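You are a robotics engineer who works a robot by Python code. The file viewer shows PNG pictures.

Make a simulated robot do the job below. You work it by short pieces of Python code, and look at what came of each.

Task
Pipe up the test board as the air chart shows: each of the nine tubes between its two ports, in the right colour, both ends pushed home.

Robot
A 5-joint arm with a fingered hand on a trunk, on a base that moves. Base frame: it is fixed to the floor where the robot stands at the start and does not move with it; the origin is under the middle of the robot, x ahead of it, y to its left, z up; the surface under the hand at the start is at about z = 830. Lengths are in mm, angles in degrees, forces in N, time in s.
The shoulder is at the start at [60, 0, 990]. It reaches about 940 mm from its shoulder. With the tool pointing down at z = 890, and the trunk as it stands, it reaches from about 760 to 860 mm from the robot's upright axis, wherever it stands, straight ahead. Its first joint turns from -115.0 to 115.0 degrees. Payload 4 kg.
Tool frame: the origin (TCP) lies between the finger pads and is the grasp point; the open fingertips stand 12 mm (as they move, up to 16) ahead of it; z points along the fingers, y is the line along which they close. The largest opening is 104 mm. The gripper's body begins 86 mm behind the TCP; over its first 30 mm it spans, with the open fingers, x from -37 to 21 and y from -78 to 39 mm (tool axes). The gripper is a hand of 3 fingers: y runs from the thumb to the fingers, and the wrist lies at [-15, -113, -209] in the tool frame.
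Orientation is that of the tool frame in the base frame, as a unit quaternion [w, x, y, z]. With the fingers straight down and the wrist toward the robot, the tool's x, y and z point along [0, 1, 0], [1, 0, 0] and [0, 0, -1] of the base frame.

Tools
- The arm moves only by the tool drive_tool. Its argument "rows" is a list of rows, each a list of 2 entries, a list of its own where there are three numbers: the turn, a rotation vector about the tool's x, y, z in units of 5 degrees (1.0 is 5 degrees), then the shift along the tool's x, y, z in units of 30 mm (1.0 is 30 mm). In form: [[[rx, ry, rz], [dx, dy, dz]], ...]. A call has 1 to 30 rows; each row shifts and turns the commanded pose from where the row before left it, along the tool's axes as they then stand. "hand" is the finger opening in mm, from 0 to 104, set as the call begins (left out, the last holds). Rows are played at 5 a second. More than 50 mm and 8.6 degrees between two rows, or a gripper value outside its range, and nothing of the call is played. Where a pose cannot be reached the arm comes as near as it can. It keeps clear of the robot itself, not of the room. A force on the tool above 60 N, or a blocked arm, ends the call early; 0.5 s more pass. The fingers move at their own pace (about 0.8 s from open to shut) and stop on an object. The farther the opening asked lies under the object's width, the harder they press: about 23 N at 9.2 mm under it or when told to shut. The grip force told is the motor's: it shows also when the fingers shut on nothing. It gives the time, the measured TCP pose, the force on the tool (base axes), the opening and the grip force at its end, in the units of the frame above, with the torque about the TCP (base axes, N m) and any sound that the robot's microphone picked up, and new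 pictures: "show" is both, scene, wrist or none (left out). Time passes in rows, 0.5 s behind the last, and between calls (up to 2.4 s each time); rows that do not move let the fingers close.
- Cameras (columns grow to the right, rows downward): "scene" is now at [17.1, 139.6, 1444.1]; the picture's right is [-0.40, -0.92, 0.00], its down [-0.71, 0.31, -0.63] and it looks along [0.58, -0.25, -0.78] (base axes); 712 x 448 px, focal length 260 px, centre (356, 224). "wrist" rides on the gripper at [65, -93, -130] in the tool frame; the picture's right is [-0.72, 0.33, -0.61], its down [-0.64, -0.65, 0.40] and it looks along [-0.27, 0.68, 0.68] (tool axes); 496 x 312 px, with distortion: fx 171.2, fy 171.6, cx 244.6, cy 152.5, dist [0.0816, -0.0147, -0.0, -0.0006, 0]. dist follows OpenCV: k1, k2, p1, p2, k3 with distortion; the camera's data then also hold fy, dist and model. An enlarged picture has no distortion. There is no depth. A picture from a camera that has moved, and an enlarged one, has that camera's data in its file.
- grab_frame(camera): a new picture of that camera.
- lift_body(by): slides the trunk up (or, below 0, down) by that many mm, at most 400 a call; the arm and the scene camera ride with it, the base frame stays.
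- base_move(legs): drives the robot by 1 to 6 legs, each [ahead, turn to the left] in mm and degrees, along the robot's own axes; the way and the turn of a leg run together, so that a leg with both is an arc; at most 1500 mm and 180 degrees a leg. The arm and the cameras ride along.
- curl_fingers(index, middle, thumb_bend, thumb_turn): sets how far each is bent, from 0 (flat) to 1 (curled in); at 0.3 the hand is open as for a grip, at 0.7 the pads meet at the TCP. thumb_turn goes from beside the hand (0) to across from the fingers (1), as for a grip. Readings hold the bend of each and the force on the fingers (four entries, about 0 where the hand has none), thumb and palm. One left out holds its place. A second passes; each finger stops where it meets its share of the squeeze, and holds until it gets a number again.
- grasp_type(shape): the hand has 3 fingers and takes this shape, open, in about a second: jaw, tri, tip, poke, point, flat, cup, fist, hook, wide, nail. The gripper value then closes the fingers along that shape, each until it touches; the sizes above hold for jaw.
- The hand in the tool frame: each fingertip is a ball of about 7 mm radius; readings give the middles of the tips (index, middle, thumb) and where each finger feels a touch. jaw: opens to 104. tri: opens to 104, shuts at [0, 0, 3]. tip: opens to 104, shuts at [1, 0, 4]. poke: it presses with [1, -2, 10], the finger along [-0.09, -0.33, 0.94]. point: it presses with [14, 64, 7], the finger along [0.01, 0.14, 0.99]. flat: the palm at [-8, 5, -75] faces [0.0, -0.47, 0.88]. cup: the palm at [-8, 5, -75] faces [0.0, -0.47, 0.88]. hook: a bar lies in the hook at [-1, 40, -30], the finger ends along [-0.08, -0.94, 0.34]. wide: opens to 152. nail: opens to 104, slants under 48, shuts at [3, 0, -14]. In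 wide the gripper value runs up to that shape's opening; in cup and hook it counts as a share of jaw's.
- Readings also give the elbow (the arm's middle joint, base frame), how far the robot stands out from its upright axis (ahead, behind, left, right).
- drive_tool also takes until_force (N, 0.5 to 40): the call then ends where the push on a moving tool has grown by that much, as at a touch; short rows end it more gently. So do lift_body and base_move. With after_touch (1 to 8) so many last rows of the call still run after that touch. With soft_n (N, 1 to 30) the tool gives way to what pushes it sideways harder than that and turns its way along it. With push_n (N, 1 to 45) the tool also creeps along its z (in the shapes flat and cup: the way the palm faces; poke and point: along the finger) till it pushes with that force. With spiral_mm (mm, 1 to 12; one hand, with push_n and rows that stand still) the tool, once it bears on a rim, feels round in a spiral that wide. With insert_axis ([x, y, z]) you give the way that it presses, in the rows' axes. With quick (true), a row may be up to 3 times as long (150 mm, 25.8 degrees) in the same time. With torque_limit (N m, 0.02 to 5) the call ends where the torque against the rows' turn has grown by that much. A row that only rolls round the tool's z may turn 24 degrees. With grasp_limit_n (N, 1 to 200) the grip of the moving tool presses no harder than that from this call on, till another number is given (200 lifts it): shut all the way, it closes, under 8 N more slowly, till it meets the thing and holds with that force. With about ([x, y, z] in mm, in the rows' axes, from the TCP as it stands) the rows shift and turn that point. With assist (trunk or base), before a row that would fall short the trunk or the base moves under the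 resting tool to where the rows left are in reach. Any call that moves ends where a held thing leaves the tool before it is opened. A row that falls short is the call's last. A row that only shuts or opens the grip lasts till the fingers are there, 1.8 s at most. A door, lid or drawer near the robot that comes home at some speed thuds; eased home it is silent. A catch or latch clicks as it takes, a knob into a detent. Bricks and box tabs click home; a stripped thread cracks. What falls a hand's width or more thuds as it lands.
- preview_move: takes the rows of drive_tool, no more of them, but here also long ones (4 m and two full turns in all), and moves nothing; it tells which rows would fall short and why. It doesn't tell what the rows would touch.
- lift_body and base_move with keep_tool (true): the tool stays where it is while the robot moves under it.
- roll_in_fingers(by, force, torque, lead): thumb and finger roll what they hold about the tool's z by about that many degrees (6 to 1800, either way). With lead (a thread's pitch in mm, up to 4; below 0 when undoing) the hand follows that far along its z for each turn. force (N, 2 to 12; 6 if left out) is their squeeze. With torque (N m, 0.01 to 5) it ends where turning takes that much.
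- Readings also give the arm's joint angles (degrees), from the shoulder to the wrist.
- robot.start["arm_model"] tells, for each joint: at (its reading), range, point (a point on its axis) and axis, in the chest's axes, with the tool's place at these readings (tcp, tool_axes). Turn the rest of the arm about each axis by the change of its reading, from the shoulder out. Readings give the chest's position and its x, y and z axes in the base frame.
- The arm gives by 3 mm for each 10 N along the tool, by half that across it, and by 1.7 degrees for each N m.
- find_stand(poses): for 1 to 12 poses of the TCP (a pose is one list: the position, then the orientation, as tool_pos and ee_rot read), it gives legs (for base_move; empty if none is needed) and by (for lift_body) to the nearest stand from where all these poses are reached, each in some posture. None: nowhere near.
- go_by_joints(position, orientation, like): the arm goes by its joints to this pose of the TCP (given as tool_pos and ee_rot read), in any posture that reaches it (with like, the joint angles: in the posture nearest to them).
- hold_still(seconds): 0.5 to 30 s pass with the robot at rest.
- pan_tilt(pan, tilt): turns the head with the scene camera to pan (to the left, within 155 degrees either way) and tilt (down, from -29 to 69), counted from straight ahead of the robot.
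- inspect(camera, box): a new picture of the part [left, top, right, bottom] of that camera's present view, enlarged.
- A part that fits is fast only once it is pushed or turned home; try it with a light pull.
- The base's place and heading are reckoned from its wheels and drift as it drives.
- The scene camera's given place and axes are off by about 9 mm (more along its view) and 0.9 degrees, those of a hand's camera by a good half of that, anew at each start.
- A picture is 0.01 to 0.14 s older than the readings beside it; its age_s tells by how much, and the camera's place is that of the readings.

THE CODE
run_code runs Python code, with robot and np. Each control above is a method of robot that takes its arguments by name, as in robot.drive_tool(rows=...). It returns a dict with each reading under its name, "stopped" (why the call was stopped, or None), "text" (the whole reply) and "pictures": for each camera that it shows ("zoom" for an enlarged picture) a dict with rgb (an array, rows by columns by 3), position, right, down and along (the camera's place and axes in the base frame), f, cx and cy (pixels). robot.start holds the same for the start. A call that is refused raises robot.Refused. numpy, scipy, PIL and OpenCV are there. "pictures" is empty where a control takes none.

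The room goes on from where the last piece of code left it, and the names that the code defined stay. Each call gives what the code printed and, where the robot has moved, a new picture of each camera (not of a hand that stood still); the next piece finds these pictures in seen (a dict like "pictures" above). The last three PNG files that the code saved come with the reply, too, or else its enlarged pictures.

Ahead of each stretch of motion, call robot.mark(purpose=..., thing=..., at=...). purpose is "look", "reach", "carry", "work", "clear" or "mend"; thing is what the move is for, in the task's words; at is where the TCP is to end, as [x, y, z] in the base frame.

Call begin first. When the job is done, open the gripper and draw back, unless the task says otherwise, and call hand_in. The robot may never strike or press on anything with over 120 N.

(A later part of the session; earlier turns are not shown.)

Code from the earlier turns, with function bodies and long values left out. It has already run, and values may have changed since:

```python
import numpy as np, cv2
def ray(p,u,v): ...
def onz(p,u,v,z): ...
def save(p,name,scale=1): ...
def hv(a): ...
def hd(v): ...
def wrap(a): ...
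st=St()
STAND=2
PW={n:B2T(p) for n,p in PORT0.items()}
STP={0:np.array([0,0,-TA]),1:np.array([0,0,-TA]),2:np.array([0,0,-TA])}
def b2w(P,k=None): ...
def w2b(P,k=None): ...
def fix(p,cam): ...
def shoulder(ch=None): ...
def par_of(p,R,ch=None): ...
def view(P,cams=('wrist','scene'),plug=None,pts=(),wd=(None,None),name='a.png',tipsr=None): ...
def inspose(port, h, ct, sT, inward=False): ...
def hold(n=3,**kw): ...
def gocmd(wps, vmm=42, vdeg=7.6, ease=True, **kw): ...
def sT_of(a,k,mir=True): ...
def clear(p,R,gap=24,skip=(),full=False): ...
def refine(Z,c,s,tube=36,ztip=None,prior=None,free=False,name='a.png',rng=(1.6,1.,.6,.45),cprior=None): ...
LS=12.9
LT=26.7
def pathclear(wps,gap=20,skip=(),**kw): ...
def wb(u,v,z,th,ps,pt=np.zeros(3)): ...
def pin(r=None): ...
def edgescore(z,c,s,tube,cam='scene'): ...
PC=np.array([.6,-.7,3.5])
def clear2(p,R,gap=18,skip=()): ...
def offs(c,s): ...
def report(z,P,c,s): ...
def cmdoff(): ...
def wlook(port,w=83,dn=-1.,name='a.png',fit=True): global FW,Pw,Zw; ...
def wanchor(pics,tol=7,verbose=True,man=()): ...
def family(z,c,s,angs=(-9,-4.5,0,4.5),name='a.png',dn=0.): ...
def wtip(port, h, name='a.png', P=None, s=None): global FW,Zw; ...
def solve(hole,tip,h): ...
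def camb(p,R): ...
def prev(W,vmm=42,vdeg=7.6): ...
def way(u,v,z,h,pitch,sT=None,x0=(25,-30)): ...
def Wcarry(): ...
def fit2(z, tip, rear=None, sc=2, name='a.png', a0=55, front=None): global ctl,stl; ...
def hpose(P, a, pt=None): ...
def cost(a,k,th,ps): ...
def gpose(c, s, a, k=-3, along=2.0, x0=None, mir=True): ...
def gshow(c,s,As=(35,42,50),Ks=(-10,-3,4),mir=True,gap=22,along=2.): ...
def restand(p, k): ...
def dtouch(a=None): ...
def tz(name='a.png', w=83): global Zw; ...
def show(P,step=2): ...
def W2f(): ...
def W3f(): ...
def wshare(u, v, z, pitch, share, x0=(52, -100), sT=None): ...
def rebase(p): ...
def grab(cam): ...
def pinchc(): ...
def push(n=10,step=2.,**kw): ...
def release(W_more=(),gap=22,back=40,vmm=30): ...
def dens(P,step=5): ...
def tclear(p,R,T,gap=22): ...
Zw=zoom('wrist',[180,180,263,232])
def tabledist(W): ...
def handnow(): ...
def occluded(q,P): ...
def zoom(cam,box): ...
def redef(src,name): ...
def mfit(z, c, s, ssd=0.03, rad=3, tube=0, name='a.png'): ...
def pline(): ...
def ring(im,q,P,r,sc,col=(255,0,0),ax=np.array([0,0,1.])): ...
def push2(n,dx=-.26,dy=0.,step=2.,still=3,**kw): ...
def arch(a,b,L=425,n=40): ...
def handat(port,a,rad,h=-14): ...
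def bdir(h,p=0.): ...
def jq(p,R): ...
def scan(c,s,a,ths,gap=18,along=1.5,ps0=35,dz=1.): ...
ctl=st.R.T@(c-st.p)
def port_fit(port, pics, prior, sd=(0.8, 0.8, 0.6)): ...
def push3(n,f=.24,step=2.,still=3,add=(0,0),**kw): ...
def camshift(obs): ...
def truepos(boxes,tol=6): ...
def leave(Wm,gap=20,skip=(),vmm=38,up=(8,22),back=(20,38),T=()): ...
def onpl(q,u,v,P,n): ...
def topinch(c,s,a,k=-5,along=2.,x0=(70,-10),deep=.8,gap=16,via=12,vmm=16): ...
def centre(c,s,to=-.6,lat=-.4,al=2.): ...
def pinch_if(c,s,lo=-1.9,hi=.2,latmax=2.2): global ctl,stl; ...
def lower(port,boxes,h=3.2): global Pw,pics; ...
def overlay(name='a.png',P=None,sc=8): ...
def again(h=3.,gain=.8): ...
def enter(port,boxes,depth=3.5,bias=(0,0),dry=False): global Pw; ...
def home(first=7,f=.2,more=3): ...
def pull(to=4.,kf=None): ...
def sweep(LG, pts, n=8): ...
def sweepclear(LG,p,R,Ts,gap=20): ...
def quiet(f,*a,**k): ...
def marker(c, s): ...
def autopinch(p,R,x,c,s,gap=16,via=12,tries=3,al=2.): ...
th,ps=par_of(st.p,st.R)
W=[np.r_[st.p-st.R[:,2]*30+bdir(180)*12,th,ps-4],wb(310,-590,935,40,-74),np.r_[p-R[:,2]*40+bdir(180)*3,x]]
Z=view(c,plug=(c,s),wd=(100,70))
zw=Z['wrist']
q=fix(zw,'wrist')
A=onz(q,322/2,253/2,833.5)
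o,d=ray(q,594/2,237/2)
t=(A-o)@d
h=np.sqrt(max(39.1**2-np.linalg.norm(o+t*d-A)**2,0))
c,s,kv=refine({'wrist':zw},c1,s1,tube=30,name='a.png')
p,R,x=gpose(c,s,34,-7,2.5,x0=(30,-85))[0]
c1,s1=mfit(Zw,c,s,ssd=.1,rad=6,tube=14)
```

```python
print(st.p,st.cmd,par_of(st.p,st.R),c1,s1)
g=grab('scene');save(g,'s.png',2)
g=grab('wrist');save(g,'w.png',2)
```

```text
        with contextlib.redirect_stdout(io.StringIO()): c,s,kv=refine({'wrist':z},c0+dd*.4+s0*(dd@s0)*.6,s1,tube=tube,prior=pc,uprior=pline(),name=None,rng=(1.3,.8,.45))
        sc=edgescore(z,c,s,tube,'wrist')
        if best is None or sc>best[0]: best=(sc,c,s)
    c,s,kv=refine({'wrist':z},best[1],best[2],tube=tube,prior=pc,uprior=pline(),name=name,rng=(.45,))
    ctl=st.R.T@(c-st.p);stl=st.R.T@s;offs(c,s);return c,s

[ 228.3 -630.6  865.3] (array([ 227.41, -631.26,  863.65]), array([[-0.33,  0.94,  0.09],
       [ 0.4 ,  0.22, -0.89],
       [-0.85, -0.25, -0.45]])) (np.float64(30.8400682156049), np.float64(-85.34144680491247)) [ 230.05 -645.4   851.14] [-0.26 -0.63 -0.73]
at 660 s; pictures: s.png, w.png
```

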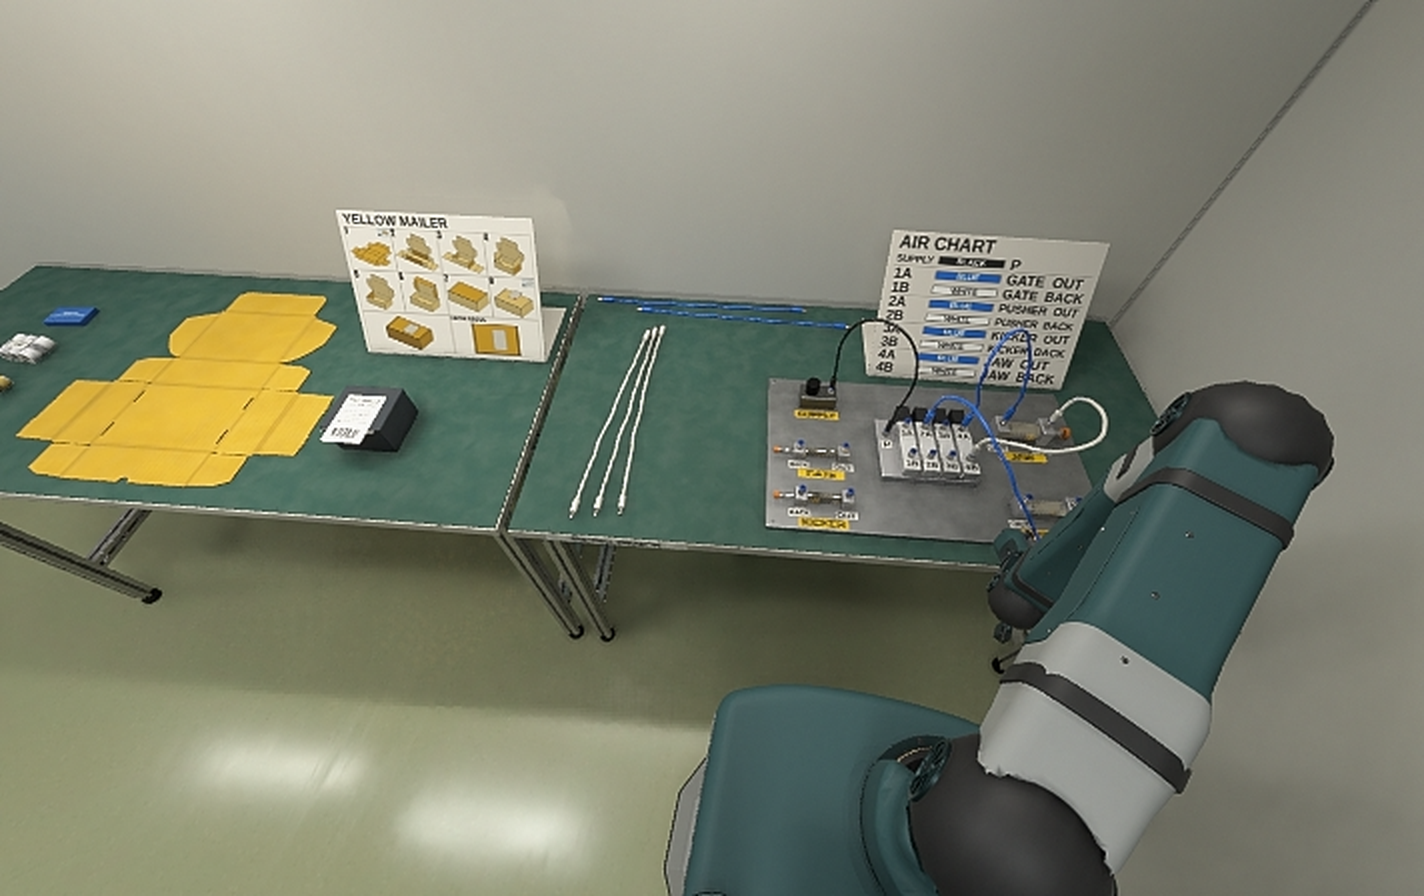

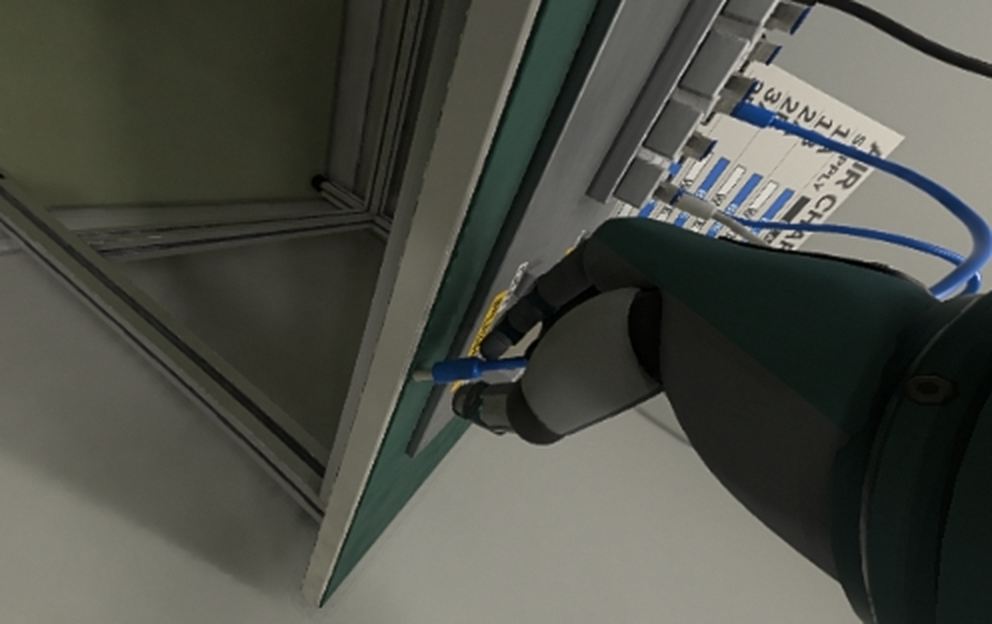

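```python
tz('b.png');c1,s1=mfit(Zw,c1,s1,ssd=.02)
print(b2w(c1),hd(s1)+STP[STAND][2],np.degrees(np.arcsin(s1[2])))
for a in (30,33,36):
  for k in (-12,-8,-4):
    for p,R,x in gpose(c1,s1,a,k,2.5,x0=(30,-85)): print(a,k,x.round(),jq(p,R),clear2(p,R,16),clear2(p,R,10))
```

```text
cost 8 n [45] c [ 230.14 -645.52  851.07] hd -112 pitch -47 sd [0.6  0.64 0.21] [0.7 0.2] 
score 95
outward 2.9 along 15.7 toward index 4.0 skew -10 a,k [ 28. -12.]
[ 274.6  -647.77  851.07] -107.61540695261033 -46.72249014384364
30 -12 [ 28. -86.] (True, [31, 71, 115, -67, -86]) (2.0, 3.0, [2.0, 32.0, -15.0]) (3.7, 3.9, [2.0, 29.0, -15.0])
30 -8 [ 34. -92.] (True, [30, 68, 115, -59, -92]) (0.3, -0.2, [2.0, 36.0, -23.0]) (2.5, 0.7, [2.0, 34.0, -23.0])
30 -4 [ 40. -99.] (True, [30, 65, 115, -50, -99]) (0.7, -3.1, [3.0, 41.0, -31.0]) (3.0, -1.9, [3.0, 40.0, -31.0])
33 -12 [ 26. -88.] (True, [30, 72, 114, -71, -88]) (1.6, 2.1, [2.0, 32.0, -15.0]) (3.3, 2.8, [2.0, 34.0, -23.0])
33 -8 [ 32. -94.] (True, [30, 69, 115, -63, -94]) (0.1, -1.3, [2.0, 36.0, -23.0]) (2.3, -0.4, [2.0, 34.0, -23.0])
33 -4 [  37. -100.] (True, [30, 67, 115, -54, -100]) (0.6, -4.2, [3.0, 41.0, -31.0]) (2.9, -2.8, [3.0, 40.0, -31.0])
36 -12 [ 24. -90.] (True, [30, 74, 114, -74, -90]) (1.2, 1.0, [2.0, 36.0, -23.0]) (3.0, 1.5, [2.0, 34.0, -23.0])
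36 -8 [ 29. -95.] (True, [30, 71, 115, -67, -95]) (-0.1, -2.5, [2.0, 36.0, -23.0]) (2.2, -1.4, [3.0, 40.0, -31.0])
36 -4 [  34. -101.] (True, [30, 69, 115, -59, -101]) (0.5, -5.2, [3.0, 41.0, -31.0]) (2.8, -3.7, [3.0, 40.0, -31.0])
at 660 s; pictures: b.png, a.png
```

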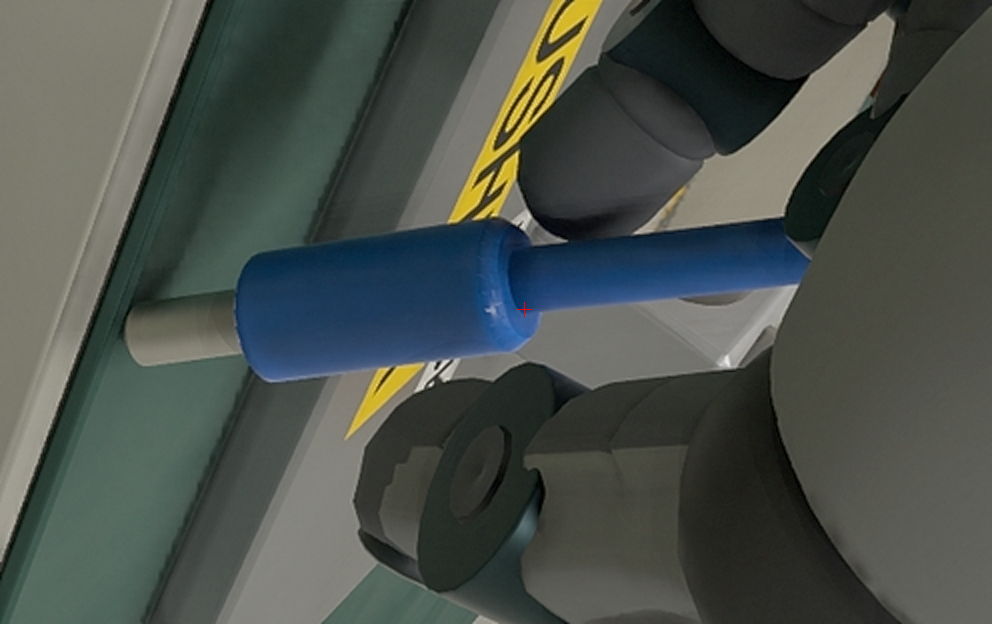

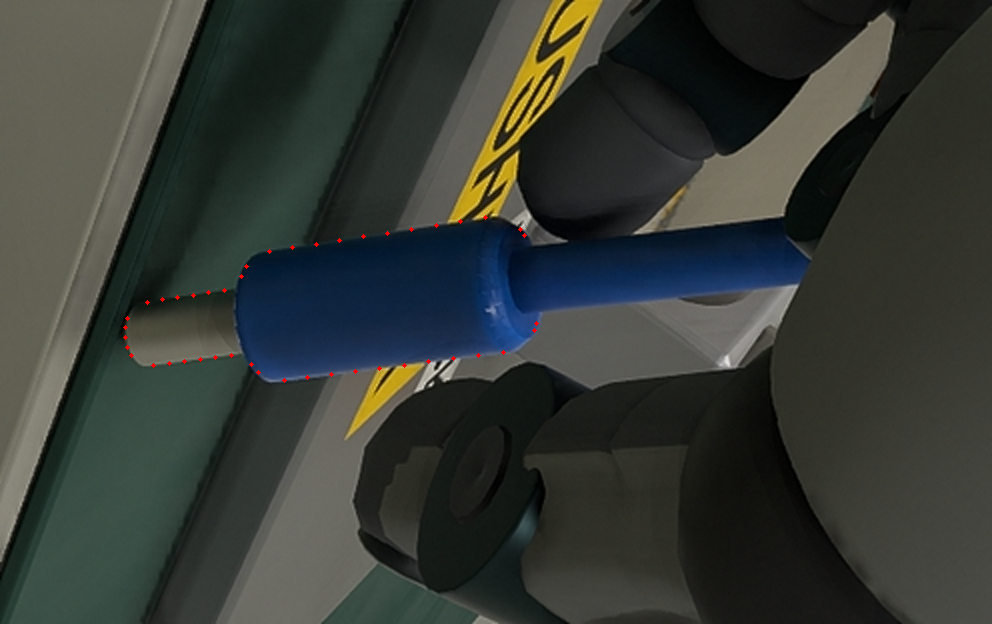

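```python
(p,R,x),=gpose(c1,s1,31,-12.5,3.,x0=(30,-85));print(x,clear2(p,R,16))
robot.mark(purpose='mend',thing='blue tube 2A–PUSHER OUT, free plug',at=p.round().tolist())
c1,s1,ok=autopinch(p,R,x,c1,s1,gap=17,via=0,al=3.);print(ok);pin()
```

```text
[ 26.77 -86.44] (2.5, 3.5, [2.0, 32.0, -15.0])
t 661 stop None pos [ 230.4 -640.8  857.4] err [-0.53  0.02  3.22] rot err 0.2 F [-0.1, 0.0, 0.4] gap 15.0 grip 0.0
t 661 None gap 15.0 grip 0.1 [0.0, 0.0, 0.0, 0.1, 0.0, 0.0] [[-0.7, 15.0, 4.5], [-8.4, -4.2, -47.1], [0.2, -17.0, 2.7]] None [0.28, -0.06, 0.03]
try 0 outward -9.2 index -4.1 along 0.7 mark -3.2 [0.0, 0.0, 0.0, 0.1, 0.0, 0.0]
try 1 outward -10.7 index -7.0 along -5.9 mark -1.3 [0.0, 0.0, 0.1, 0.0, 0.0, 0.0]
try 2 outward -5.4 index -2.2 along -4.3 mark -1.4 [0.1, 0.0, 0.0, 0.1, 0.0, 0.0]
not closed
False
no pinch [[-0.7, 15.0, 4.5], [0.2, -17.0, 2.7]] None [0.1, 0.0, 0.0, 0.1, 0.0, 0.0]
at 663 s; pictures: scene, wrist, b.png
```

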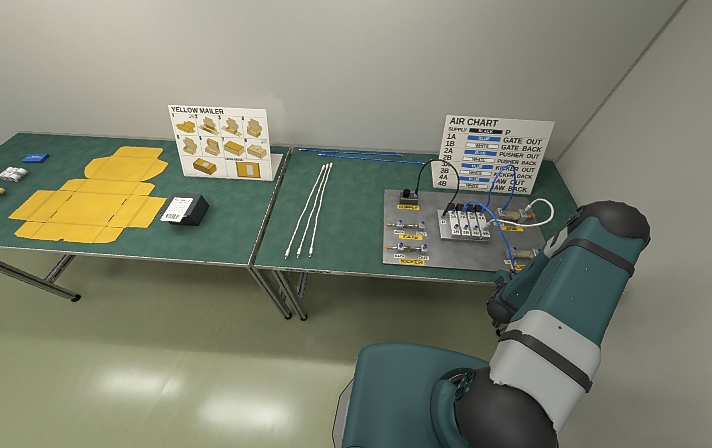

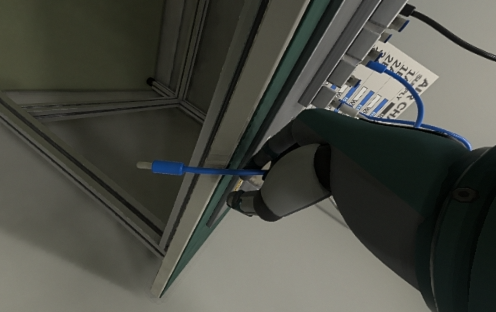

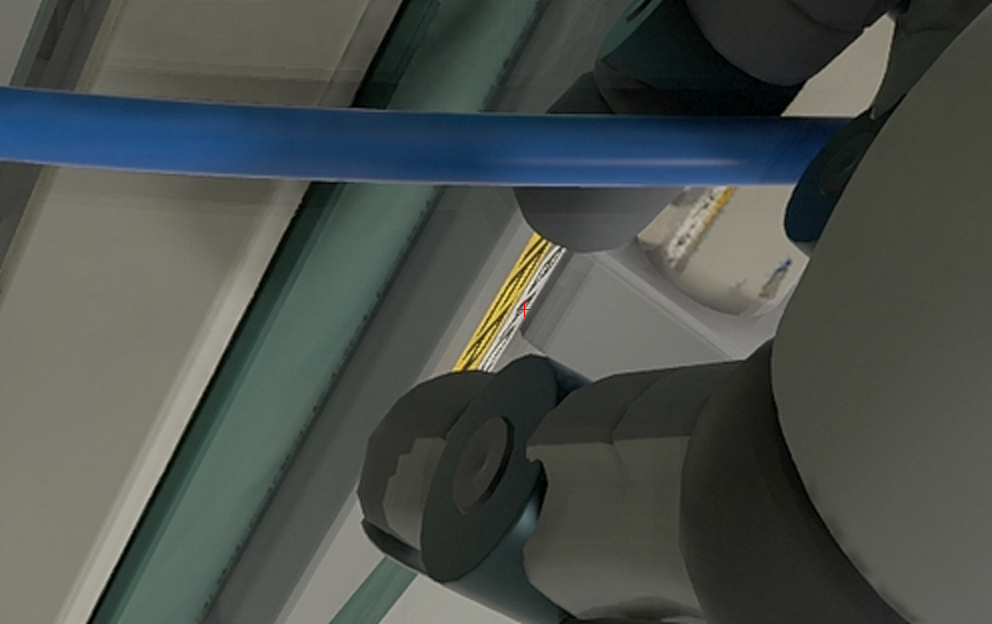

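```python
print(b2w(st.p),par_of(st.p,st.R))
z=zoom('wrist',[125,140,208,192]);save(z,'b.png',2)
q=fix(z,'wrist')
gs=grab('scene');zs=zoom('scene',[460,220,578,294]);save(zs,'s.png',1.5)
```

```text
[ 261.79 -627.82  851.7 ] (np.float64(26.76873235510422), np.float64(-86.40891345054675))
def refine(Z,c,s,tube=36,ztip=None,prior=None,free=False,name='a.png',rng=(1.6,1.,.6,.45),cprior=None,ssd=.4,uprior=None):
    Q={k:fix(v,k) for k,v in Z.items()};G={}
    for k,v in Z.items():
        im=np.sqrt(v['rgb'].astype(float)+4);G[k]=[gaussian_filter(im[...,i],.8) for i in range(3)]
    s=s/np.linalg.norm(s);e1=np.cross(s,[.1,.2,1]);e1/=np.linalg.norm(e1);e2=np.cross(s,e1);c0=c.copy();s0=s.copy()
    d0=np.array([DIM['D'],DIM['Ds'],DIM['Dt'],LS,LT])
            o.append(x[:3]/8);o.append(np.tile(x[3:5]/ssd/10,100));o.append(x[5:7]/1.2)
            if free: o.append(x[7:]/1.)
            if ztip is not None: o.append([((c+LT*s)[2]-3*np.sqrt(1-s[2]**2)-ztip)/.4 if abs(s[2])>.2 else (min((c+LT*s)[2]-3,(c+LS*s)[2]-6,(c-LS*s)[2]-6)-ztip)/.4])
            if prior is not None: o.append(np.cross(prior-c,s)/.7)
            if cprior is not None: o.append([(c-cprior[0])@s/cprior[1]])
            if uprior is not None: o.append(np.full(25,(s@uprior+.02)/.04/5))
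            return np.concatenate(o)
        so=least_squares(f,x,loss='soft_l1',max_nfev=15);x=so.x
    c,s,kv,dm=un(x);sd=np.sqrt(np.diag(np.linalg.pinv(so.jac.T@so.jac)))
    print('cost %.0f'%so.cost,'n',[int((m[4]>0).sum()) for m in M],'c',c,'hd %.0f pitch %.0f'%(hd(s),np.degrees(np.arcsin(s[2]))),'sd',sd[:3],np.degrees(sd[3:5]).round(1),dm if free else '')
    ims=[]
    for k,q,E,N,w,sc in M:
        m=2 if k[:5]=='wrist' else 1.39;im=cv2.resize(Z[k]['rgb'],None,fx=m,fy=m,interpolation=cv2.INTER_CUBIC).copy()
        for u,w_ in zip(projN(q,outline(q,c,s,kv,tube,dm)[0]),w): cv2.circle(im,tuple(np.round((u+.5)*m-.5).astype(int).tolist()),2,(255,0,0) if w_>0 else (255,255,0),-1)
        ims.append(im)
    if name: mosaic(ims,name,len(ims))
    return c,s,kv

at 663 s; pictures: b.png, s.png
```

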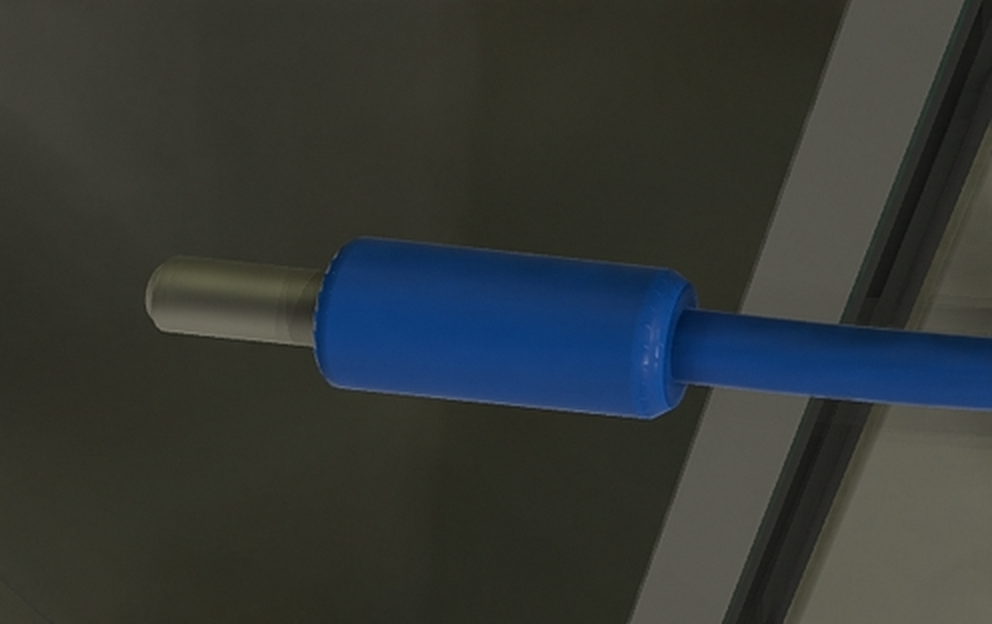

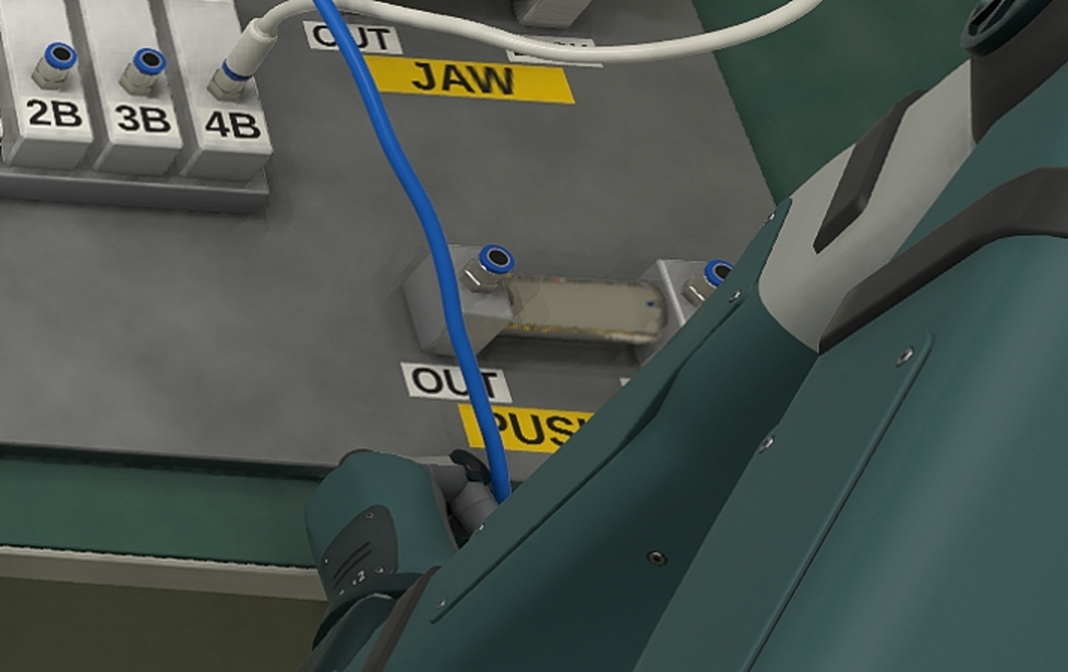

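```python
def seedfit(z,rear,tip,dia,sc=2.,ssd=.3,name='a.png',tube=20):
    # first guess from hand-picked picture points (sleeve rear centre, stem tip, sleeve diameter in px at scale sc)
    q=fix(z,'wrist');D=q['f']*11.9/(dia/sc)
    def at(u,d): o,r=ray(q,u[0]/sc,u[1]/sc);return o+r*d/(r@q['along'])
    best=None
    for dd in (-16,-8,0,8,16):
        A=at(rear,D-dd/3);B=at(tip,D+dd*2/3);s=(B-A)/np.linalg.norm(B-A);c=A+s*LS
        try: c_,s_,_=quiet(refine,{'wrist':z},c,s,tube=tube,name=None,ssd=ssd)
        except Exception as e: continue
        sc_=edgescore(z,c_,s_,tube,'wrist')
        if best is None or sc_>best[0]: best=(sc_,c_,s_)
    c_,s_,kv=refine({'wrist':z},best[1],best[2],tube=tube,name=name,ssd=ssd,rng=(.6,.45));print('score %.0f'%best[0],'board',b2w(c_),'hd %.0f pitch %.0f'%(hd(s_)+STP[STAND][2],np.degrees(np.arcsin(s_[2]))));offs(c_,s_);return c_,s_
c1,s1=seedfit(z,(675,345),(150,293),152)
print('tool',st.R.T@(c1-st.p),st.R.T@s1)
for t in (20,40,50,60,70,80): print(t,st.R.T@(c1-t*s1-st.p),b2w(c1-t*s1))
```

```text
cost 7 n [65] c [ 185.59 -630.84  788.47] hd -151 pitch -58 sd [0.4  0.55 0.34] [0.8 0.6] 
score 120 board [ 229.   -636.77  788.47] hd -146 pitch -58
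outward -14.8 along 68.3 toward index -18.1 skew -17 a,k [ 57. -18.]
tool [ 63.91 -18.83  26.71] [ 0.8  -0.3   0.51]
20 [ 47.85 -12.78  16.45] [ 237.79 -630.94  805.47]
40 [31.79 -6.73  6.18] [ 246.58 -625.11  822.46]
50 [23.75 -3.7   1.05] [ 250.97 -622.19  830.96]
60 [15.72 -0.68 -4.08] [ 255.37 -619.28  839.45]
70 [ 7.69  2.35 -9.21] [ 259.76 -616.36  847.95]
80 [ -0.34   5.37 -14.34] [ 264.16 -613.45  856.45]
at 663 s; pictures: a.png
```

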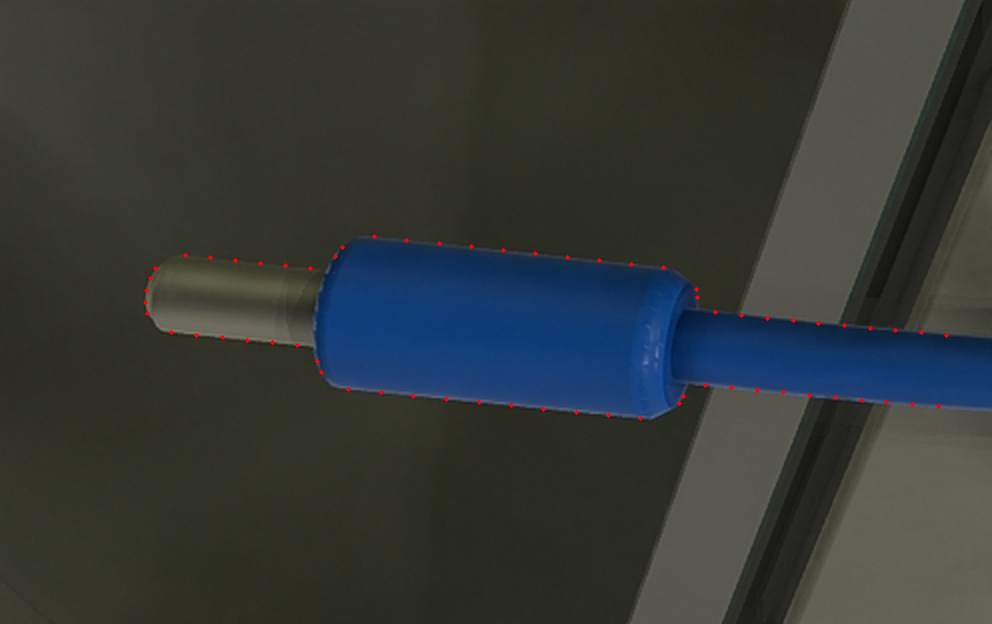

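```python
def opts(c,s,As=(32,38,44),ks=(-15,-8,0,8),x0=None,al=2.5):
  for a in As:
    for k in ks:
      for p,R,x in gpose(c,s,a,k,al,x0=x0):
        j=jq(p,R)
        if j[0]: print(a,k,x.round(),j,clear2(p,R,16))
opts(c1,s1)
```

```text
32 -15 [ 45. -72.] (True, [33, 71, 112, -49, -72]) (11.0, -11.0, [4.0, 39.0, -47.0])
32 -8 [ 53. -79.] (True, [33, 69, 111, -37, -79]) (15.0, -11.3, [-11.0, 32.0, -56.0])
32 0 [ 62. -89.] (True, [33, 67, 107, -23, -89]) (20.2, -11.6, [-11.0, 33.0, -64.0])
32 8 [  71. -103.] (True, [32, 67, 103, -9, -103]) (26.3, -5.7, [-12.0, 33.0, -72.0])
38 -15 [ 41. -76.] (True, [33, 73, 113, -55, -76]) (12.1, -8.0, [4.0, 39.0, -47.0])
38 -8 [ 49. -83.] (True, [33, 71, 112, -44, -83]) (16.1, -8.6, [-11.0, 33.0, -64.0])
38 0 [ 57. -93.] (True, [33, 68, 110, -31, -93]) (21.1, -7.9, [-12.0, 33.0, -72.0])
38 8 [  65. -105.] (True, [32, 67, 107, -19, -105]) (26.8, -1.2, [-12.0, 33.0, -72.0])
38 8 [132. 167.] (True, [36, 95, 36, 92, 167]) (13.4, -1.4, [0.0, -34.0, -43.0])
44 -15 [ 37. -81.] (True, [33, 76, 113, -61, -81]) (13.3, -5.2, [4.0, 39.0, -47.0])
44 -8 [ 44. -87.] (True, [33, 73, 113, -51, -87]) (17.1, -5.1, [-12.0, 33.0, -72.0])
44 0 [ 52. -96.] (True, [33, 70, 112, -40, -96]) (22.0, -3.0, [-12.0, 33.0, -72.0])
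44 8 [  59. -107.] (True, [32, 68, 110, -29, -107]) (27.1, 3.1, [-12.0, 33.0, -72.0])
at 663 s; pictures: none, as the robot has not moved
```

```python
opts(c1,s1,As=(36,42),ks=(12,16),al=3)
for (u,v,z,h,pt) in [(222,-630,770,-150,-55),(205,-630,790,-150,-45),(195,-600,770,-160,-45),(185,-520,765,-172,-45)]:
    print((u,v,z,h,pt));opts(w2b(np.array([u,v,z],float)),bdir(h,pt),As=(36,),ks=(-10,0,10))
print(np.round(par_of(*inspose('PO',20,ctl,sT_of(35,-3)))), jq(*inspose('PO',20,ctl,sT_of(35,-3))))
```

```text
36 12 [126. 170.] (True, [36, 86, 52, 78, 170]) (13.6, 2.9, [0.0, -34.0, -43.0])
36 12 [  72. -112.] (True, [32, 67, 104, -9, -112]) (29.2, 3.3, [-12.0, 33.0, -72.0])
36 16 [122. 170.] (True, [36, 82, 60, 69, 170]) (14.1, 6.5, [0.0, -34.0, -43.0])
36 16 [  76. -121.] (True, [32, 67, 102, -3, -121]) (32.2, 11.6, [-12.0, 33.0, -72.0])
42 12 [  65. -113.] (True, [32, 67, 108, -20, -113]) (29.2, 6.7, [-12.0, 33.0, -72.0])
42 12 [132. 159.] (True, [37, 94, 38, 91, 159]) (12.6, -1.0, [0.0, -34.0, -43.0])
42 16 [  69. -120.] (True, [32, 67, 106, -15, -120]) (32.0, 12.3, [-11.0, 31.0, -48.0])
42 16 [128. 158.] (True, [37, 88, 48, 82, 158]) (12.8, 1.9, [0.0, -34.0, -43.0])
(222, -630, 770, -150, -55)
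36 -10 [ 53. -83.] (True, [33, 72, 110, -39, -83]) (35.7, -5.3, [-12.0, 33.0, -72.0])
36 0 [ 64. -95.] (True, [32, 70, 106, -22, -95]) (41.0, -2.6, [-12.0, 33.0, -72.0])
36 10 [  75. -113.] (True, [32, 69, 101, -5, -113]) (42.8, 9.2, [-12.0, 33.0, -72.0])
(205, -630, 790, -150, -45)
36 -10 [ 64. -95.] (True, [34, 66, 111, -23, -95]) (39.6, 12.7, [-12.0, 33.0, -72.0])
36 0 [ 135. -168.] (True, [36, 94, 39, 92, -168]) (38.3, 16.7, [0.0, -38.0, -51.0])
36 0 [  78. -111.] (True, [34, 66, 103, -1, -111]) (48.0, 21.4, [-12.0, 33.0, -72.0])
36 10 [ 108. -151.] (True, [35, 73, 81, 45, -151]) (44.1, 37.8, [0.0, -34.0, -43.0])
36 10 [ 105. -146.] (True, [34, 71, 84, 39, -146]) (45.4, 40.2, [0.0, -30.0, -34.0])
(195, -600, 770, -160, -45)
36 -10 [ 69. -89.] (True, [32, 68, 110, -19, -89]) (57.6, 16.6, [-12.0, 33.0, -72.0])
36 0 [  82. -103.] (True, [32, 68, 103, 0, -103]) (64.2, 22.8, [-12.0, 33.0, -72.0])
36 10 [  96. -124.] (True, [32, 70, 94, 21, -124]) (61.8, 34.3, [-6.0, 1.0, -97.0])
(185, -520, 765, -172, -45)
36 -10 [ 74. -75.] (True, [24, 67, 116, -19, -75]) (66.2, 20.3, [-3.0, 26.0, -82.0])
36 0 [ 84. -86.] (True, [24, 67, 110, -3, -86]) (71.5, 22.6, [-3.0, 26.0, -82.0])
36 10 [  94. -100.] (True, [23, 68, 104, 11, -100]) (75.0, 28.7, [-6.0, 1.0, -97.0])
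[ 38. -47.] (True, [25, 52, 109, -33, -47])
at 663 s; pictures: none, as the robot has not moved
```

```python
(p,R,x),=gpose(c1,s1,39,8,3.,x0=(60,-100));pp=p-R[:,2]*24+w2b(np.array([-10.,0,0]))-w2b(np.zeros(3));print(x,b2w(pp))
W=[np.r_[pp,x]];st.cmd=None
P=pathclear(W,30,vmm=16,vdeg=6)
T=np.array([c1-t*s1 for t in range(-26,90,4)]);print([tclear(a,b,T,30) for a,b in P])
```

```text
[  64.22 -105.38] [ 220.95 -614.82  808.7 ]
n 9 all ok True qmin [  30.   64.    0.  113.    0.  -70. -105.] qmax [ 31.  71.   0. 118.   0. -23. -88.]
[0.7, -6.9, -13.8, -15.3, -8.0, -0.5, 5.7, 9.6, 11.3]
[(-4, [0.0, -33.0, -26.0]), (-5, [0.0, -33.0, -26.0]), (-4, [0.0, -33.0, -26.0]), (-4, [0.0, -30.0, -18.0]), (-4, [0.0, -30.0, -18.0]), (-4, [0.0, -30.0, -18.0]), (-5, [0.0, -28.0, -13.0]), (-6, [0.0, -28.0, -13.0]), (-6, [0.0, -28.0, -13.0])]
at 663 s; pictures: none, as the robot has not moved
```

```python
W=[wb(240,-622,850,38,-90),wb(224,-617,832,54,-99),np.r_[pp,x]];st.cmd=None
P=pathclear(W,30,vmm=16,vdeg=6)
T=np.array([b2w(c1-t*s1) for t in range(-26,90,4)]);print([tclear(a,b,T,30) for a,b in P])
```

```text
n 9 all ok True qmin [  30.   63.    0.  113.    0.  -69. -105.] qmax [ 32.  70.   0. 121.   0. -23. -87.]
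[3.8, 1.2, -0.4, -1.2, 1.6, 7.0, 10.4, 11.2, 11.3]
[(8, [0.0, 22.0, 4.0]), (-2, [0.0, 22.0, 4.0]), (-6, [0.0, 22.0, 4.0]), (-2, [0.0, 22.0, 4.0]), (4, [0.0, 22.0, 4.0]), (8, [0.0, 22.0, 4.0]), (13, [0.0, 22.0, 4.0]), (17, [0.0, 22.0, 4.0]), (19, [0.0, 22.0, 4.0])]
at 663 s; pictures: none, as the robot has not moved
```

```python
W=[wb(240,-624,855,36,-89),wb(221,-618,838,53,-98),np.r_[pp,x]];st.cmd=None
P=pathclear(W,26,vmm=16,vdeg=6)
if min(clear(a,b,26)[0] for a,b in P)>2.5:
    robot.mark(purpose='mend',thing='blue tube 2A–PUSHER OUT, free plug',at=pp.round().tolist())
    gocmd(W,vmm=16,vdeg=6,hand=26);hold(3);g=grab('wrist');save(g,'w.png',2);tz('b.png')
```

```text
n 9 all ok True qmin [  31.   62.    0.  113.    0.  -70. -105.] qmax [ 32.  70.   0. 122.   0. -23. -87.]
[6.2, 6.1, 6.7, 5.8, 7.1, 10.2, 11.5, 11.4, 11.3]
t 665 stop None pos [ 179.1 -608.9  809.4] err [-0.25 -0.59  0.7 ] rot err 0.2 F [0.7, 0.3, 0.3] gap 22.9 grip 0.0
t 665 None gap 22.9 grip 0.1 [0.0, 0.1, 0.1, 0.1, 0.1, 0.0] [[-0.3, 20.3, 3.9], [-8.4, -4.2, -47.1], [-0.4, -20.8, 3.1]] None [0.62, 0.22, 0.04]
at 665 s; pictures: scene, wrist, w.png, b.png
```

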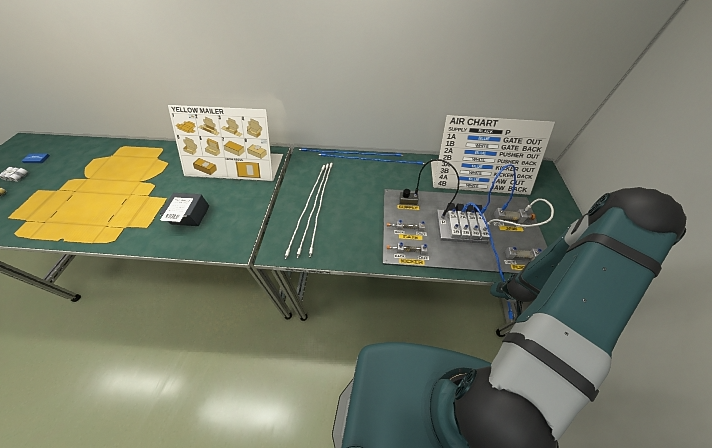

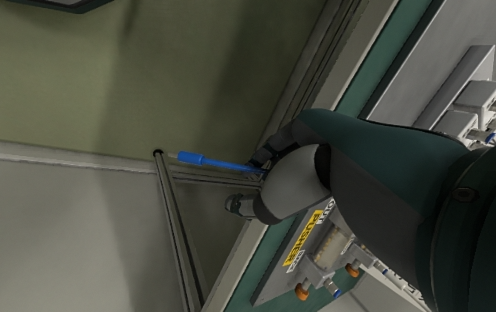

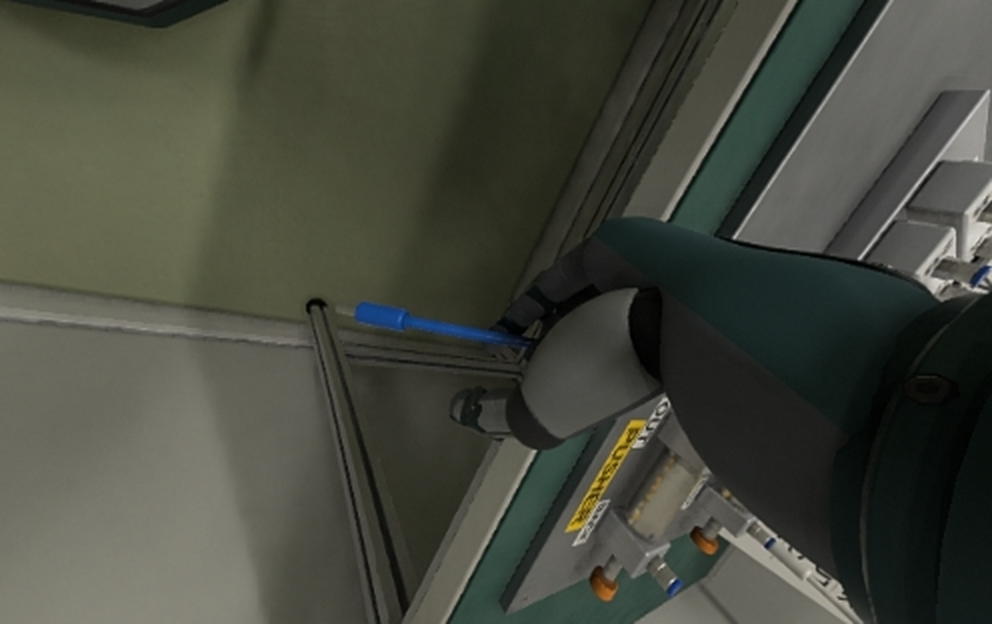

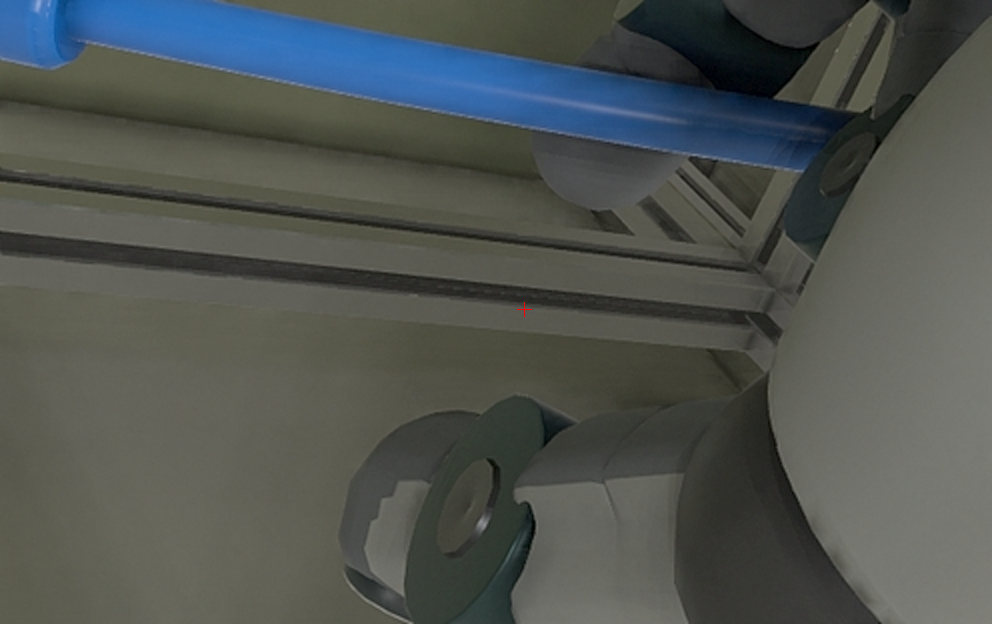

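```python
z=zoom('wrist',[150,135,233,187]);save(z,'b.png',2)
```

```text
at 665 s; pictures: b.png
```

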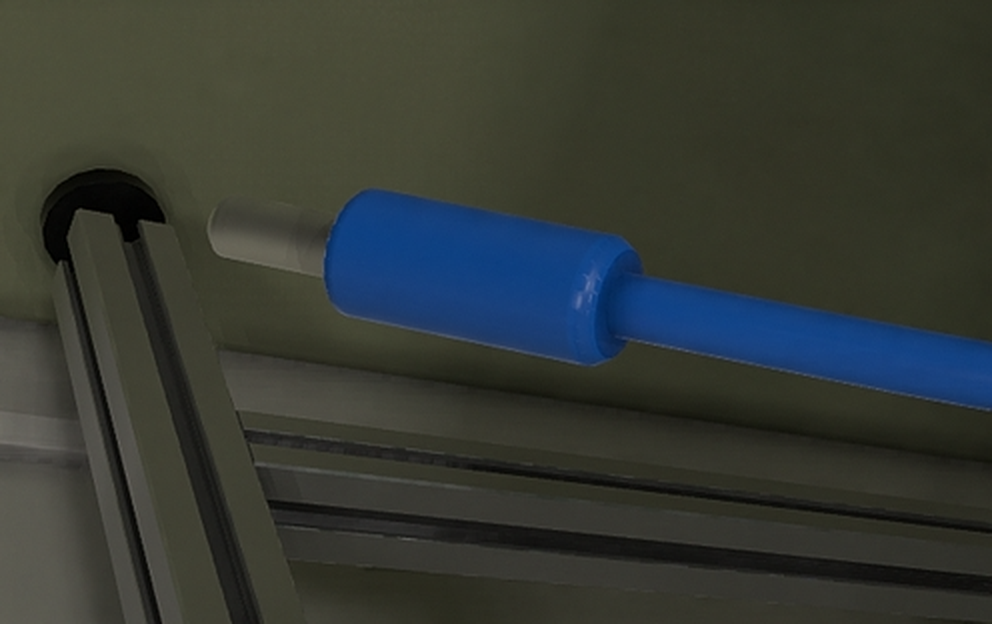

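```python
c1,s1=seedfit(z,(612,303),(212,226),134)
for t in (0,20,40,60,80,100): print(t,st.R.T@(c1-t*s1-st.p),b2w(c1-t*s1))
opts(c1,s1,As=(34,38),ks=(-10,-4,2,8),x0=(64,-105))
```

```text
cost 4 n [58] c [ 138.48 -607.1   763.4 ] hd -161 pitch -45 sd [0.3  0.34 0.72] [0.3 0.8] 
score 111 board [ 180.11 -616.96  763.4 ] hd -156 pitch -45
outward -15.1 along 57.1 toward index 7.4 skew -3 a,k [48. -3.]
0 [53.26  5.94 30.49] [ 180.11 -616.96  763.4 ]
20 [38.34  7.13 17.23] [ 193.   -611.27  777.59]
40 [23.42  8.31  3.96] [ 205.9  -605.58  791.78]
60 [ 8.5   9.49 -9.3 ] [ 218.79 -599.89  805.97]
80 [ -6.42  10.67 -22.57] [ 231.69 -594.2   820.16]
100 [-21.34  11.85 -35.84] [ 244.58 -588.52  834.35]
34 -10 [ 68. -91.] (True, [35, 69, 110, -21, -91]) (73.5, 31.3, [-12.0, 33.0, -72.0])
34 -4 [  76. -100.] (True, [34, 69, 106, -9, -100]) (77.7, 34.6, [-12.0, 33.0, -72.0])
34 2 [  85. -111.] (True, [34, 69, 101, 5, -111]) (82.5, 41.2, [-4.0, 13.0, -90.0])
34 8 [  97. -128.] (True, [35, 71, 93, 23, -128]) (77.6, 46.9, [-8.0, -12.0, -105.0])
38 -10 [ 65. -94.] (True, [35, 70, 112, -27, -94]) (74.1, 34.8, [-12.0, 33.0, -72.0])
38 -4 [  72. -102.] (True, [34, 69, 108, -15, -102]) (78.1, 38.2, [-12.0, 33.0, -72.0])
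38 2 [  80. -111.] (True, [34, 69, 104, -3, -111]) (82.7, 44.7, [-12.0, 33.0, -72.0])
38 8 [  90. -125.] (True, [34, 70, 99, 11, -125]) (79.6, 50.7, [-6.0, 1.0, -97.0])
at 665 s; pictures: a.png
```

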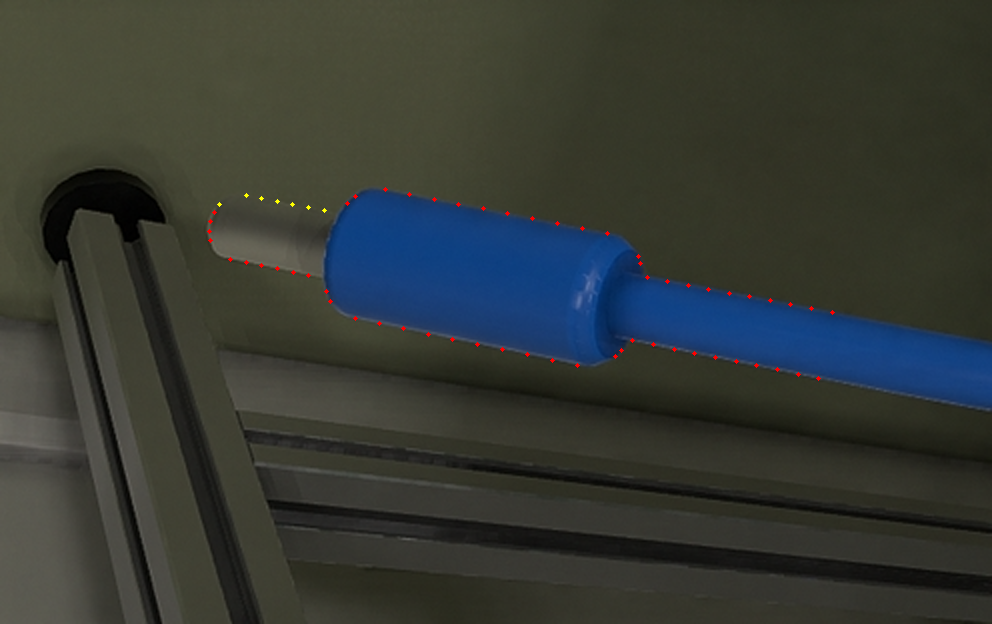

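```python
def twist(R,sT,h):
    # roll of the held plug against a frame carried along a plane arch of board heading h from an upright port
    s=R@sT;hb=h-STP[STAND][2];b=hv(hb+90);y=R[:,1]-s*(R[:,1]@s);b=b-s*(b@s)
    return wrap(np.degrees(np.arctan2(np.cross(b,y)@s,b@y))+h)
(p,R,x),=gpose(c1,s1,35,-4,3.,x0=(70,-100));sT=sT_of(35,-4)
pi_,Ri_=inspose('PO',20,sT*3+PC,sT);print('twist',twist(R,sT,-156),twist(Ri_,sT,-134))
print(x,b2w(p));e=st.p-st.cmd[0]
W=[np.r_[p-s1*24-R[:,2]*-4,(x+par_of(st.p,st.R))/2+[2,0]],np.r_[p-s1*2,x]];P=pathclear(W,26,vmm=16,vdeg=5)
T=np.array([b2w(c1-t*s1) for t in range(-26,90,4)]);print([tclear(a,b,T,26) for a,b in P])
```

```text
twist 95.89797700868144 178.84992287070793
[  75.16 -100.28] [ 183.48 -613.73  767.85]
n 5 all ok True qmin [  32.   65.    0.  107.    0.  -21. -105.] qmax [  34.   69.    0.  112.    0.  -10. -100.]
[14.2, 20.6, 27.1, 31.9, 34.0]
[(2, [-9.0, 13.0, -36.0]), (5, [-9.0, 4.0, -38.0]), (7, [-9.0, 4.0, -38.0]), (6, [-9.0, 4.0, -38.0]), (6, [-9.0, 4.0, -38.0])]
at 665 s; pictures: none, as the robot has not moved
```

```python
for inw in (False,True):
    pi_,Ri_=inspose('PO',20,sT*3+PC,sT,inw);print(inw,np.round(par_of(pi_,Ri_)),jq(pi_,Ri_),'lean hd',wrap(hd(-Ri_[:,2])+STP[STAND][2]),'y hd',wrap(hd(Ri_[:,1])+STP[STAND][2]),'radial',hd(pi_-shoulder())+STP[STAND][2],'twist',twist(Ri_,sT,-134),clear(pi_,Ri_,12))
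print(b2w(shoulder()))
```

```text
False [ 38. -46.] (True, [25, 52, 109, -34, -46]) lean hd 98.8392583715198 y hd 3.1500771292920433 radial -33.628860108314484 twist 178.84992287070793 (41.6, [0.0, -17.0, 10.0])
True [142. 134.] (False, [28, 94, 12, 126, 134]) lean hd -84.31508854511542 y hd 179.99573021265684 radial -33.915206295210396 twist 2.004269787343219 (41.6, [0.0, -17.0, 10.0])
[-126.67 -288.41 1260.59]
at 665 s; pictures: none, as the robot has not moved
```

```python
from scipy.optimize import minimize
LF=480-2*(LT+LS)
def rod(A,P=None,s=None,G=(1/170.**3,25.),N=28,T0=None,floor=None,a0=np.array([0,0,1.]),L=None):
    # tube from the sleeve's rear A (tangent a0) to a plug with its sleeve's middle at P (None: free) and direction s (None: pinned); EI=1, G=(weight per mm, plug as mm of tube)
    L=L or LF;h=L/N;w,mp=G
    if T0 is None:
        d=(P-A) if P is not None else np.array([-1.,0,0]);d=d*[1,1,0];d=d/np.linalg.norm(d);t=np.linspace(.05,2.6,N+1);T0=np.cos(t)[:,None]*a0+np.sin(t)[:,None]*d
    ln=np.r_[np.full(N,h),LS];ms=np.r_[np.full(N,w*h),w*mp];ms[N-1]*=.5
    def E(x):
        X=x.reshape(-1,3);n=np.linalg.norm(X,axis=1)[:,None];T=X/n;D=np.diff(np.r_[a0[None],T],axis=0);k=np.full(N+1,1/h);k[0]=k[-1]=2/h
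        e=.5*(k*(D**2).sum(1)).sum();g=k[:,None]*D;g[:-1]-=(k[:,None]*D)[1:]
        Y=A+np.cumsum(T*ln[:,None],0);F=np.zeros_like(Y);e+=(ms*Y[:,2]).sum();F[:,2]+=ms
        if P is not None: e+=.5*1e-3*((Y[-1]-P)**2).sum();F[-1]+=1e-3*(Y[-1]-P)
        if floor is not None:
            pen,gr=floor(Y);e+=.5*2e-4*(pen**2).sum();F+=2e-4*pen[:,None]*gr
        g+=ln[:,None]*np.cumsum(F[::-1],0)[::-1]
        if s is not None: e+=.5*3*((T[-1]-s)**2).sum();g[-1]+=3*(T[-1]-s)
        g=(g-T*(g*T).sum(1)[:,None])/n;e+=.01*((n-1)**2).sum();g+=.02*(n-1)*T
        return e*100,g.ravel()*100
    so=minimize(E,T0.ravel(),jac=True,method='L-BFGS-B',options=dict(maxiter=3000,maxfun=4000,ftol=1e-13,gtol=1e-7));T=so.x.reshape(-1,3);T/=np.linalg.norm(T,axis=1)[:,None]
    Y=np.r_[A[None],A+np.cumsum(T*ln[:,None],0)];M=np.cross(T[-2],T[-1])*2/h*1000
    return Y,T,M
def rear(port): return np.array(PW[port],float)+[0,0,2*LS]
for lg in (150,200,250,300,400):
    for mp in (25,80):
        Y,T,M=rod(rear('2A'),G=(1/lg**3,mp));print(lg,mp,'free end: out %.0f z %.0f top %.0f pitch %.0f'%(np.linalg.norm((Y[-1]-Y[0])[:2]),Y[-1,2],Y[:,2].max(),np.degrees(np.arcsin(T[-1,2]))))
```

```text
150 25 free end: out 270 z 759 top 983 pitch -62
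150 80 free end: out 228 z 719 top 977 pitch -73
200 25 free end: out 314 z 1145 top 1145 pitch 14
200 80 free end: out 345 z 962 top 1031 pitch -25
250 25 free end: out 0 z 1340 top 1340 pitch 90
250 80 free end: out 0 z 1340 top 1340 pitch 90
300 25 free end: out 0 z 1340 top 1340 pitch 90
300 80 free end: out 0 z 1340 top 1340 pitch 90
400 25 free end: out 0 z 1340 top 1340 pitch 90
400 80 free end: out 0 z 1340 top 1340 pitch 90
at 665 s; pictures: none, as the robot has not moved
```

```python
for L in (400,440):
  for lg in (160,175):
    Y,T,M=rod(rear('2A'),G=(1/lg**3,25),L=L);print(L,lg,'free end: out %.0f z %.0f top %.0f pitch %.0f'%(np.linalg.norm((Y[-1]-Y[0])[:2]),Y[-1,2],Y[:,2].max(),np.degrees(np.arcsin(T[-1,2]))))
    o=[]
    for P in [(180,-617,763),(215,-620,830),(255,-622,890),(310,-623,935),(376,-624,945),(376,-624,921)]:
        Y,T,M=rod(rear('2A'),np.array(P,float),G=(1/lg**3,25),L=L);o.append((round(hd(T[-1])),round(np.degrees(np.arcsin(T[-1,2])))))
    print(o)
```

```text
400 160 free end: out 303 z 810 top 993 pitch -51
[(-157, -26), (-154, -31), (-150, -46), (-144, -60), (-134, -76), (-134, -81)]
400 175 free end: out 340 z 907 top 1013 pitch -32
[(-157, -26), (-154, -32), (-150, -46), (-144, -60), (-134, -76), (-134, -80)]
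440 160 free end: out 282 z 726 top 986 pitch -65
[(-157, -32), (-154, -44), (-150, -57), (-144, -69), (-134, -84), (-134, -88)]
440 175 free end: out 332 z 798 top 999 pitch -51
[(-157, -33), (-154, -45), (-150, -58), (-144, -69), (-134, -84), (-134, -88)]
at 665 s; pictures: none, as the robot has not moved
```

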